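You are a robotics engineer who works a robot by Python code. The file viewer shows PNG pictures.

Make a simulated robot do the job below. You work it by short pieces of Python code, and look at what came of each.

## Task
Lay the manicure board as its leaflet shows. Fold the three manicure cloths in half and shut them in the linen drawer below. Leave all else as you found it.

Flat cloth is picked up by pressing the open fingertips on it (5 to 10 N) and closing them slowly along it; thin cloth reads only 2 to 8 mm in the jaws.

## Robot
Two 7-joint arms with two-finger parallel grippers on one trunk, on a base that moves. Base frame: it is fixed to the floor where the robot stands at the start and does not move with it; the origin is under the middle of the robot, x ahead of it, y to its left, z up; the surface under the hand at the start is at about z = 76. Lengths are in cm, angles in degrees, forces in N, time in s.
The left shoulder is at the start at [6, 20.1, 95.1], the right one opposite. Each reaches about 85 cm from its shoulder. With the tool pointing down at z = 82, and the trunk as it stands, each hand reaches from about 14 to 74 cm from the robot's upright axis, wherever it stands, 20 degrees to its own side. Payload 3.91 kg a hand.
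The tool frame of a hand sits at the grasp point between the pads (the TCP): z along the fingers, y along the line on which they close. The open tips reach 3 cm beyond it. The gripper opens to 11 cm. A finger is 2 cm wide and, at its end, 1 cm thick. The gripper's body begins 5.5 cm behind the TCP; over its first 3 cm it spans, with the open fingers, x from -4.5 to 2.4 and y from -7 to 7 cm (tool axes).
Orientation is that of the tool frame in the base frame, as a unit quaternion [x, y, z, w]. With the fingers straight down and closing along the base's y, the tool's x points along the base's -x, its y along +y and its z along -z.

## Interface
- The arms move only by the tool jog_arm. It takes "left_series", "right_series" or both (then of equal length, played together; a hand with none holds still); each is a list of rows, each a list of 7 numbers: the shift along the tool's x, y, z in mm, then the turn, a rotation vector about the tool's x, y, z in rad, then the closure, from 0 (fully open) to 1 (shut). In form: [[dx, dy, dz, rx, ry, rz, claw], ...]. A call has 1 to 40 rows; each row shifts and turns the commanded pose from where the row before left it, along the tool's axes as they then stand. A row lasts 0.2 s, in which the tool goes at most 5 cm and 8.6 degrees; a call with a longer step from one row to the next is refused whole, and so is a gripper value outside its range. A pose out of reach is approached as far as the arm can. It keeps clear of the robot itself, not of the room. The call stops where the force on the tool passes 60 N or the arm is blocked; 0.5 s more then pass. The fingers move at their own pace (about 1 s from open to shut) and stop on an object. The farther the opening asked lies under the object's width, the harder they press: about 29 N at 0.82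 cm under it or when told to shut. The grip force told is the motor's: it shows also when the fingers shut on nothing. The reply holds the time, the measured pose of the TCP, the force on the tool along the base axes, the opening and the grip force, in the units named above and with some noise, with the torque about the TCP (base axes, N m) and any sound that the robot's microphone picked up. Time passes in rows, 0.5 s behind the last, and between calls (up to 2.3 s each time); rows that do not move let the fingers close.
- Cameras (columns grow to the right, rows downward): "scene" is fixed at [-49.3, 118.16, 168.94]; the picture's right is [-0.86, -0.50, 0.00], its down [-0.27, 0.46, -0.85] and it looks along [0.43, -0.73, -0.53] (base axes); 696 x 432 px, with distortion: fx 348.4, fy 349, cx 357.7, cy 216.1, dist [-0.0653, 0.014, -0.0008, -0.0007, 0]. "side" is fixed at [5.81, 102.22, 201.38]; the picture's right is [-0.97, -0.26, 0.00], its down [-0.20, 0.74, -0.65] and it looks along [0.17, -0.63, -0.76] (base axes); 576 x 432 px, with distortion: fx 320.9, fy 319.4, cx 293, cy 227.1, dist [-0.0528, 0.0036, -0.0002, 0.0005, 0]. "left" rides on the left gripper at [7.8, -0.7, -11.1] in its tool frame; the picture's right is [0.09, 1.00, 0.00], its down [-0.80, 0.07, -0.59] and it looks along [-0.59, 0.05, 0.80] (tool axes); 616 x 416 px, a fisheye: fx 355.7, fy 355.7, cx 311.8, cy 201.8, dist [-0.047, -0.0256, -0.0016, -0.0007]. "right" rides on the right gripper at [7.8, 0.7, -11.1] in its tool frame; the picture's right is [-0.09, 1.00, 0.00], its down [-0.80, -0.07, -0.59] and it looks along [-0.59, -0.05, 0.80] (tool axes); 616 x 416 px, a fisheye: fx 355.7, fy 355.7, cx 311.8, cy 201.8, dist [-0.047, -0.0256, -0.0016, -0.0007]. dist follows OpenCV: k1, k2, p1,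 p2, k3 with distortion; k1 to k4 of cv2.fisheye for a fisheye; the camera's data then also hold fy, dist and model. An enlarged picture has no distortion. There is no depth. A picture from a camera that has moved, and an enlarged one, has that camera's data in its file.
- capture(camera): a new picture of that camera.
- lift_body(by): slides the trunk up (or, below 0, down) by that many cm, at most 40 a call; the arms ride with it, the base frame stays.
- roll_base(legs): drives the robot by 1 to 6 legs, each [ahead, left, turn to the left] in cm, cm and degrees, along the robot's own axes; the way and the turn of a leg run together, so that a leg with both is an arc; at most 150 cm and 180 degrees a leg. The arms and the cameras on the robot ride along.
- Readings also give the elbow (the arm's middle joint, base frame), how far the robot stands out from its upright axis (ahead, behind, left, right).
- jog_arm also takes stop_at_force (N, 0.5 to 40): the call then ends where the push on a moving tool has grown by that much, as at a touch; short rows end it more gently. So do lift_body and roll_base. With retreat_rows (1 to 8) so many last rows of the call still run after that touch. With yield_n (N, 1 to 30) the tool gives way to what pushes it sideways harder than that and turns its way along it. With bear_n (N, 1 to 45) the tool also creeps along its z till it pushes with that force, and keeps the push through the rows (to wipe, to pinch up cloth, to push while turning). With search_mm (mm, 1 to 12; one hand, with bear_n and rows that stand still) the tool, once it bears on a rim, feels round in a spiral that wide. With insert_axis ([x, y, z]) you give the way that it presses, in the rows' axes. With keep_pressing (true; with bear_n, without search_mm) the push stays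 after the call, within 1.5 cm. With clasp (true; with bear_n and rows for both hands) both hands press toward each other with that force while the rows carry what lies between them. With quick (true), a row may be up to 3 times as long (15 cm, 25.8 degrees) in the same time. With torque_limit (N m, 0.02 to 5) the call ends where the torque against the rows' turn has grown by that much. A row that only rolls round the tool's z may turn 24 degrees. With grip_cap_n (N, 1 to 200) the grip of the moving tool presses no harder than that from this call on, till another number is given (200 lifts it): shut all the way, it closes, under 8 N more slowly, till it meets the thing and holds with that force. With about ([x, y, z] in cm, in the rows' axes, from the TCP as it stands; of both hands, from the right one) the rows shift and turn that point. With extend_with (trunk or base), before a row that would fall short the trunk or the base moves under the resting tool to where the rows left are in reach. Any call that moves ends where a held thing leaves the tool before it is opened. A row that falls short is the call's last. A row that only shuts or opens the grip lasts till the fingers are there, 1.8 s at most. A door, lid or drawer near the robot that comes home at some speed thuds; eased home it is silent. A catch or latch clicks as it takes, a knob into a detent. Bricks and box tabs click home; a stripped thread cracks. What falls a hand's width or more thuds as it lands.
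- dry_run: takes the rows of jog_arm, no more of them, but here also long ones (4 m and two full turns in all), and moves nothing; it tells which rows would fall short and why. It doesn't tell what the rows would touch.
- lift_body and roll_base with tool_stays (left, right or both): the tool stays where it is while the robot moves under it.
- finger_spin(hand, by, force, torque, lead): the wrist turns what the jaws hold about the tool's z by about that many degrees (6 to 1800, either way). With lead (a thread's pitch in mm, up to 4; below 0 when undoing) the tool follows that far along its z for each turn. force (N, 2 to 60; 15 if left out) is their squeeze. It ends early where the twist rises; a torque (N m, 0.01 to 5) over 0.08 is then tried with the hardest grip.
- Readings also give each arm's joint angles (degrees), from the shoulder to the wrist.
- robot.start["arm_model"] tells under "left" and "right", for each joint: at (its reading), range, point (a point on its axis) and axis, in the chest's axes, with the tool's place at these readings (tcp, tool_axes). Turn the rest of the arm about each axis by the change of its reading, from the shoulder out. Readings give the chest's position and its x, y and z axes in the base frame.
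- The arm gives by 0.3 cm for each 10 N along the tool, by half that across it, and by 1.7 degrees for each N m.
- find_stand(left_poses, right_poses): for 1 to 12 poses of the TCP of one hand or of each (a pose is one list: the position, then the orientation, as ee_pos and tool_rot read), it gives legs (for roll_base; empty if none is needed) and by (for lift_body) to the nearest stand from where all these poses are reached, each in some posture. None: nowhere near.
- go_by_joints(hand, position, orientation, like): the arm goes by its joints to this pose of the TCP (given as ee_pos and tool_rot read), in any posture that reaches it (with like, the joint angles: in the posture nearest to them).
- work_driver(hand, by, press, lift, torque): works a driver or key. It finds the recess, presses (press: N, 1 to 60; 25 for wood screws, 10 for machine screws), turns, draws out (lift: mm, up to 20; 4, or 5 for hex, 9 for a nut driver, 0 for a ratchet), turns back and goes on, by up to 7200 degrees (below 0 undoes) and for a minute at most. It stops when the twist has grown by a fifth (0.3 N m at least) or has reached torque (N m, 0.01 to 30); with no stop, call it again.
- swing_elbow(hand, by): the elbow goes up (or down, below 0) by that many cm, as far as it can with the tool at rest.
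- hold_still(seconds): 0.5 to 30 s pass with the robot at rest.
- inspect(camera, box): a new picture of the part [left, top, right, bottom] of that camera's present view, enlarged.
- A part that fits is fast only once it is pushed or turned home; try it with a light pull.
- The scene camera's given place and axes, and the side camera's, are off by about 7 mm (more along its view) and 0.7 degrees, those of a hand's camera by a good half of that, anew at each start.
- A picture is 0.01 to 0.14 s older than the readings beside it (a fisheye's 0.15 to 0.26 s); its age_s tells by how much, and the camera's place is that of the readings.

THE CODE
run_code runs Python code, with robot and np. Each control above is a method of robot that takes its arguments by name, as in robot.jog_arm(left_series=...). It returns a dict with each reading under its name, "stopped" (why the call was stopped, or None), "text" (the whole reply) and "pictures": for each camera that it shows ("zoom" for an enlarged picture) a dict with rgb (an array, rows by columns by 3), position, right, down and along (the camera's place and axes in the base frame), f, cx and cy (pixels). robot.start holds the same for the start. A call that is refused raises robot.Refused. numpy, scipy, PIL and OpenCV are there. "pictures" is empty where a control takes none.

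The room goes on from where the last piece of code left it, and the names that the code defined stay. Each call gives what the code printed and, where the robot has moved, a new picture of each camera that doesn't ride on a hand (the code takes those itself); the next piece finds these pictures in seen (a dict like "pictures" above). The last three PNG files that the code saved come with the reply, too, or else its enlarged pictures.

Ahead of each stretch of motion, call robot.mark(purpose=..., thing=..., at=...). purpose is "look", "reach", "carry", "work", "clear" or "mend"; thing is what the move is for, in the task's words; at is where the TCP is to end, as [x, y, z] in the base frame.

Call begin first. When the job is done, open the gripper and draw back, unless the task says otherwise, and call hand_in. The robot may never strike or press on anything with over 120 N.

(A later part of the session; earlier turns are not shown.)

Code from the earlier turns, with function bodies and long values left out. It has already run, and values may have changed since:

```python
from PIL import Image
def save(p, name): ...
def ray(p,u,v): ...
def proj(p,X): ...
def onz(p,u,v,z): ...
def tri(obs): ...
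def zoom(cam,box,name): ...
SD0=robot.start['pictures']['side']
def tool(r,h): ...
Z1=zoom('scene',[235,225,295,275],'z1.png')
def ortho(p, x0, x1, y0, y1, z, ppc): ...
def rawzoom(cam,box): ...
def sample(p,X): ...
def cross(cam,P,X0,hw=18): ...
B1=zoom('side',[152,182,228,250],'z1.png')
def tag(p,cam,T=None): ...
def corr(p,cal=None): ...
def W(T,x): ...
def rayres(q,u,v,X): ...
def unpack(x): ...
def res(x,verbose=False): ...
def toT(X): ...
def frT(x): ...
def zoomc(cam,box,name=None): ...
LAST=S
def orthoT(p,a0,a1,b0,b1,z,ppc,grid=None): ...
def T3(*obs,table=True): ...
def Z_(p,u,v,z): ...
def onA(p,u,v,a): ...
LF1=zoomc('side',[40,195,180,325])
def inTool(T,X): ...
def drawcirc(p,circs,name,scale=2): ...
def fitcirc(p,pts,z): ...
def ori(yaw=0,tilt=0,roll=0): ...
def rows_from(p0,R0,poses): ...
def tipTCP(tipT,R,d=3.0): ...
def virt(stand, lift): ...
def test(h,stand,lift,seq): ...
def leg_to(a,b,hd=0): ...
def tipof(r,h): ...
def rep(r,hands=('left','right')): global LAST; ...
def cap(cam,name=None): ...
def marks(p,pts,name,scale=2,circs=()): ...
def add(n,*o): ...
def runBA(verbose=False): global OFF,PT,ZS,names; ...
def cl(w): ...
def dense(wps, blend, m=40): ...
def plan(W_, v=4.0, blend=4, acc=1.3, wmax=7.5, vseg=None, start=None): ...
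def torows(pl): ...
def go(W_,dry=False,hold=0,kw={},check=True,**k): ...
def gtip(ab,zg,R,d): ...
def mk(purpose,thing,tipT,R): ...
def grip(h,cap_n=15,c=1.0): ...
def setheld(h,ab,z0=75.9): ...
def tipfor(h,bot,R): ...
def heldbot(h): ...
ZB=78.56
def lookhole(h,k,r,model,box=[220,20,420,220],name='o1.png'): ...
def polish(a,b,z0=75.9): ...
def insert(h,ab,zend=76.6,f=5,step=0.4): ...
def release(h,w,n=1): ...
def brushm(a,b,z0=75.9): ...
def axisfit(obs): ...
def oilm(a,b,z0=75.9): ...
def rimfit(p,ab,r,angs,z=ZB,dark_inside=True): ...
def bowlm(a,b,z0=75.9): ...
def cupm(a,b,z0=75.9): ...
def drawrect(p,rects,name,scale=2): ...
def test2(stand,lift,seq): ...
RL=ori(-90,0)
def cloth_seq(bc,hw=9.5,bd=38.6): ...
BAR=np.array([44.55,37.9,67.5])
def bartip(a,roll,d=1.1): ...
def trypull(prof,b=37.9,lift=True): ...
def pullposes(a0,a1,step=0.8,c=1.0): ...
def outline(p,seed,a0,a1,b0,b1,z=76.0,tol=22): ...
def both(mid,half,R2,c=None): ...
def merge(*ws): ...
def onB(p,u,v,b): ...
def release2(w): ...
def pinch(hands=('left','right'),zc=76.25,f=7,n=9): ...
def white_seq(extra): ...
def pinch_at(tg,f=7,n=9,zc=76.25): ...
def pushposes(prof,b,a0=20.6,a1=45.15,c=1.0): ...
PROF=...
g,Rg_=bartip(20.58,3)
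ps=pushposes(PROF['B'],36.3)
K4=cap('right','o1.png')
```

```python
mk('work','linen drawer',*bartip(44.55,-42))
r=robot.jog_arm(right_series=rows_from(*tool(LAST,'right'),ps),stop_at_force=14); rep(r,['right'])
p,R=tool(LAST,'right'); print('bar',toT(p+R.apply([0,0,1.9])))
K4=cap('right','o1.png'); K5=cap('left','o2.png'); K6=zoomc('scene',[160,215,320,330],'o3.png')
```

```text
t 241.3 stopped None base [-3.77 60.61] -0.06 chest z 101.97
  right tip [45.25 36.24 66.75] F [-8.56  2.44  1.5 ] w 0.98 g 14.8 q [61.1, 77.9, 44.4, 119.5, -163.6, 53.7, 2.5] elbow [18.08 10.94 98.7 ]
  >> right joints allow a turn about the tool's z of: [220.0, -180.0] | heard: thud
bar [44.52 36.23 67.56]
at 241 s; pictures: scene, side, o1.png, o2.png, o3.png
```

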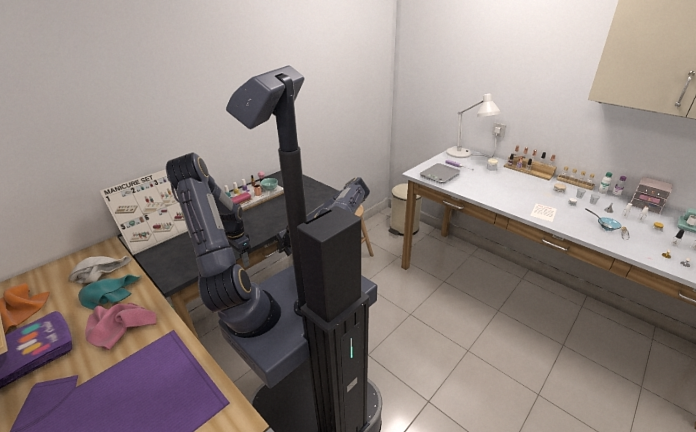

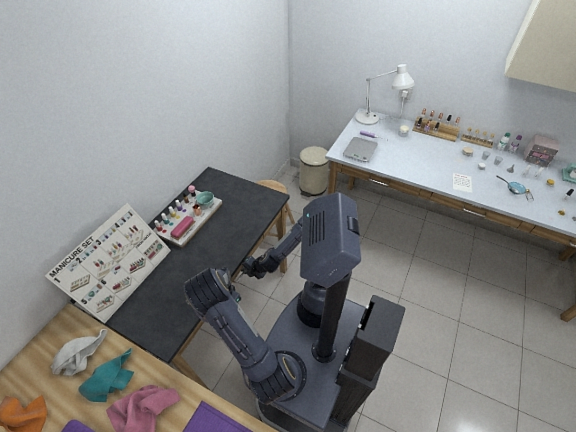

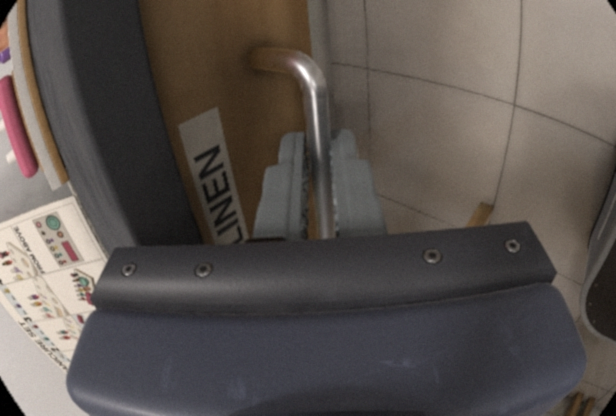

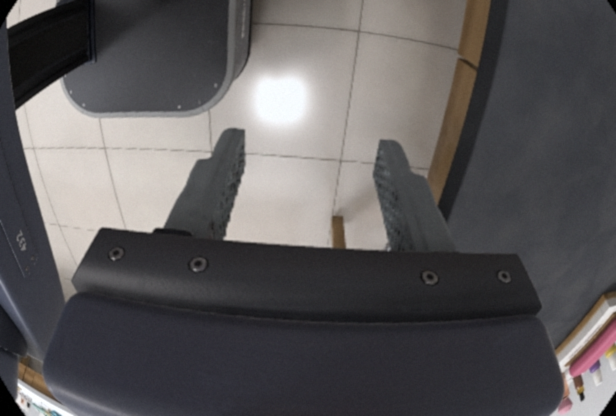

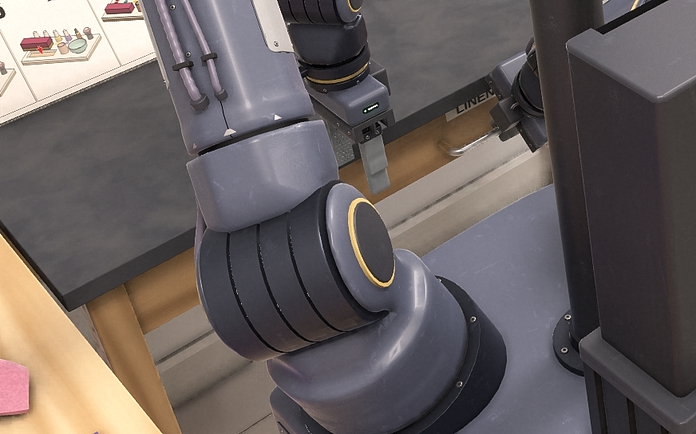

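```python
t=tipof(LAST,'right'); R=tool(LAST,'right')[1]; bk=toT(R.apply([0,0,-1]))
mk('clear','linen drawer handle',[35,33,80],ori(90,0,-15))
release('right',2.4)
go({'right':[(t+bk*6+[-0.2,0,0],R,None),([35,33,80],ori(90,0,-15),cl(11))],'left':[(tipof(LAST,'left')+[0,1,1],None,cl(8)),([34,66,84],RL,cl(11))]},blend=2,v=3,hold=1)
F2=zoomc('side',[152,178,230,250],'o1.png'); F3=zoomc('scene',[205,163,295,225],'o2.png'); F4=zoomc('scene',[205,215,320,300],'o3.png')
```

```text
t 242.9 stopped None base [-3.76 60.6 ] -0.06 chest z 101.97
  right tip [45.26 36.16 66.76] F [-0.78 -1.69  0.4 ] w 2.38 g 0.0 q [61.0, 77.5, 44.4, 119.6, -163.2, 53.5, 2.4] elbow [18.08 10.94 99.  ]
  >> right joints allow a turn about the tool's z of: [220.0, -180.0]
10 rows
t 245.0 stopped None base [-3.76 60.61] -0.06 chest z 102.01
  right tip [35.18 33.17 79.86] F [-0.11 -0.94  0.3 ] w 10.99 g 0.0 q [60.0, 36.2, 55.2, 129.8, -88.5, 42.8, -30.3] elbow [ 12.16  14.93 121.7 ]
  left tip [34.   66.   84.03] F [-0.39 -0.08 -0.3 ] w 10.85 g 0.0 q [-30.3, 36.3, -4.8, 114.0, -23.2, 41.3, -44.4] elbow [ 19.44  80.72 131.1 ]
  >> left joints allow a turn about the tool's z of: [160.0, -290.0] | right joints allow a turn about the tool's z of: [200.0, -140.0]
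at 245 s; pictures: scene, side, o1.png, o2.png, o3.png
```

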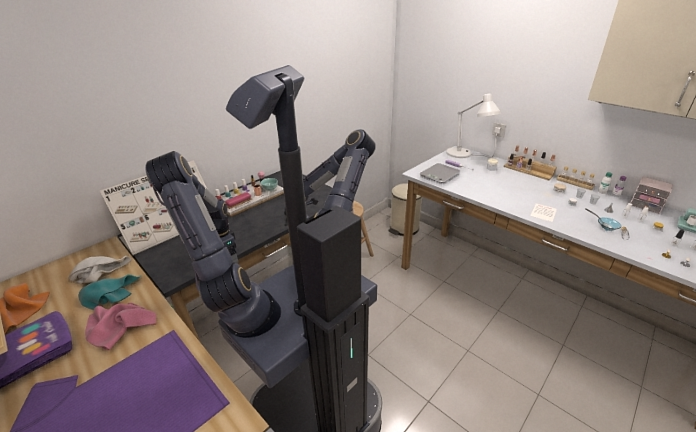

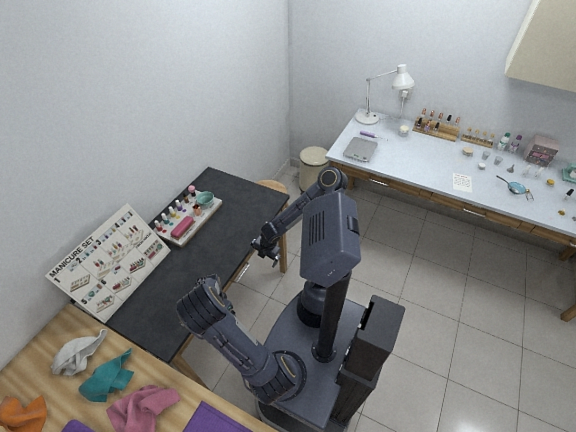

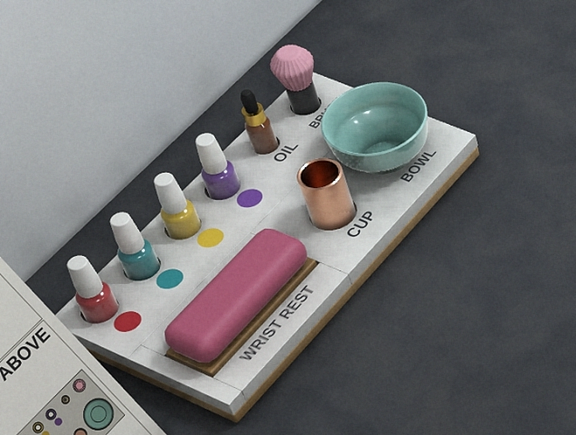

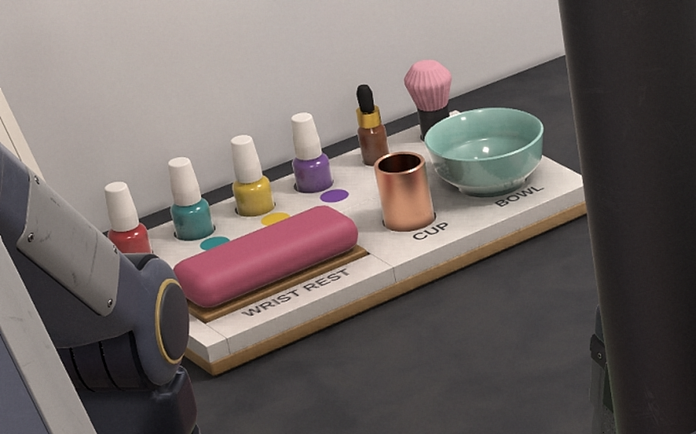

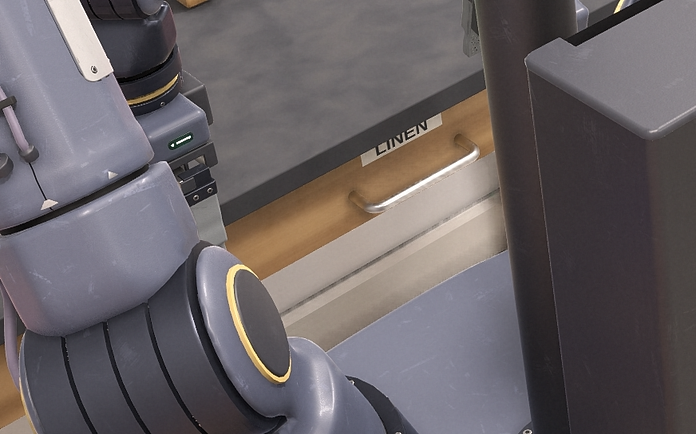

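```python
print('label now',onA(F4,362,166,47.7),'at start',onA(Z1,347,198,47.7))
print('board corner now',Z_(F2,234,405,ZB),'at start',Z_(B1,233,404,ZB))
LF3=zoomc('side',[40,195,180,325]); print('leaflet picture change',np.abs(LF3['rgb'].astype(float)[:300,:380]-LF1['rgb'].astype(float)[:300,:380]).mean())
Sn=cap('side'); Image.fromarray(np.hstack([SD0['rgb'],Sn['rgb']]).astype(np.uint8)).save('o1.png'); save(LF3,'o2.png'); cap('right','o3.png');
```

```text
label now [47.7  42.26 70.08] at start [47.7  42.19 70.03]
board corner now [74.19 42.9  78.56] at start [74.44 43.1  78.56]
leaflet picture change 2.903388888888889
at 245 s; pictures: o1.png, o2.png, o3.png
```

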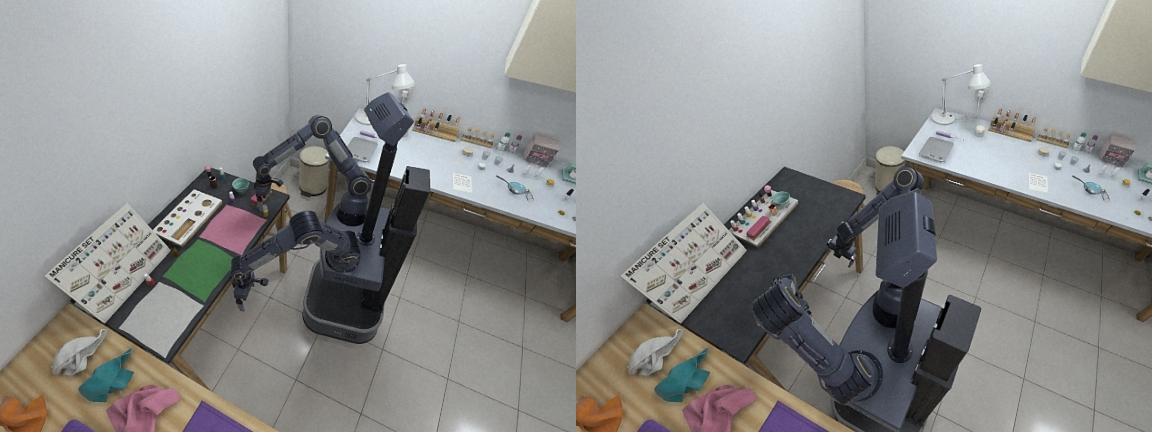

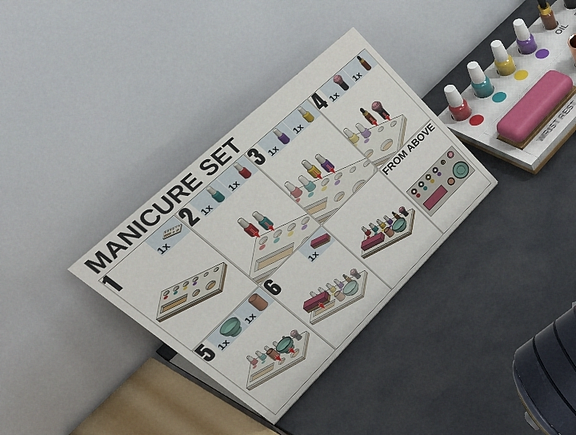

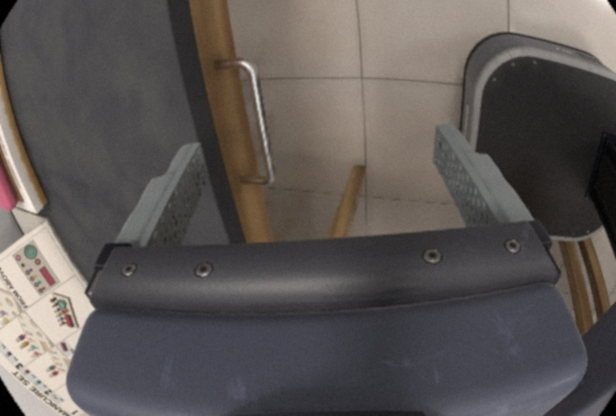

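Request:
hand_in()

```text
Handed in.
```

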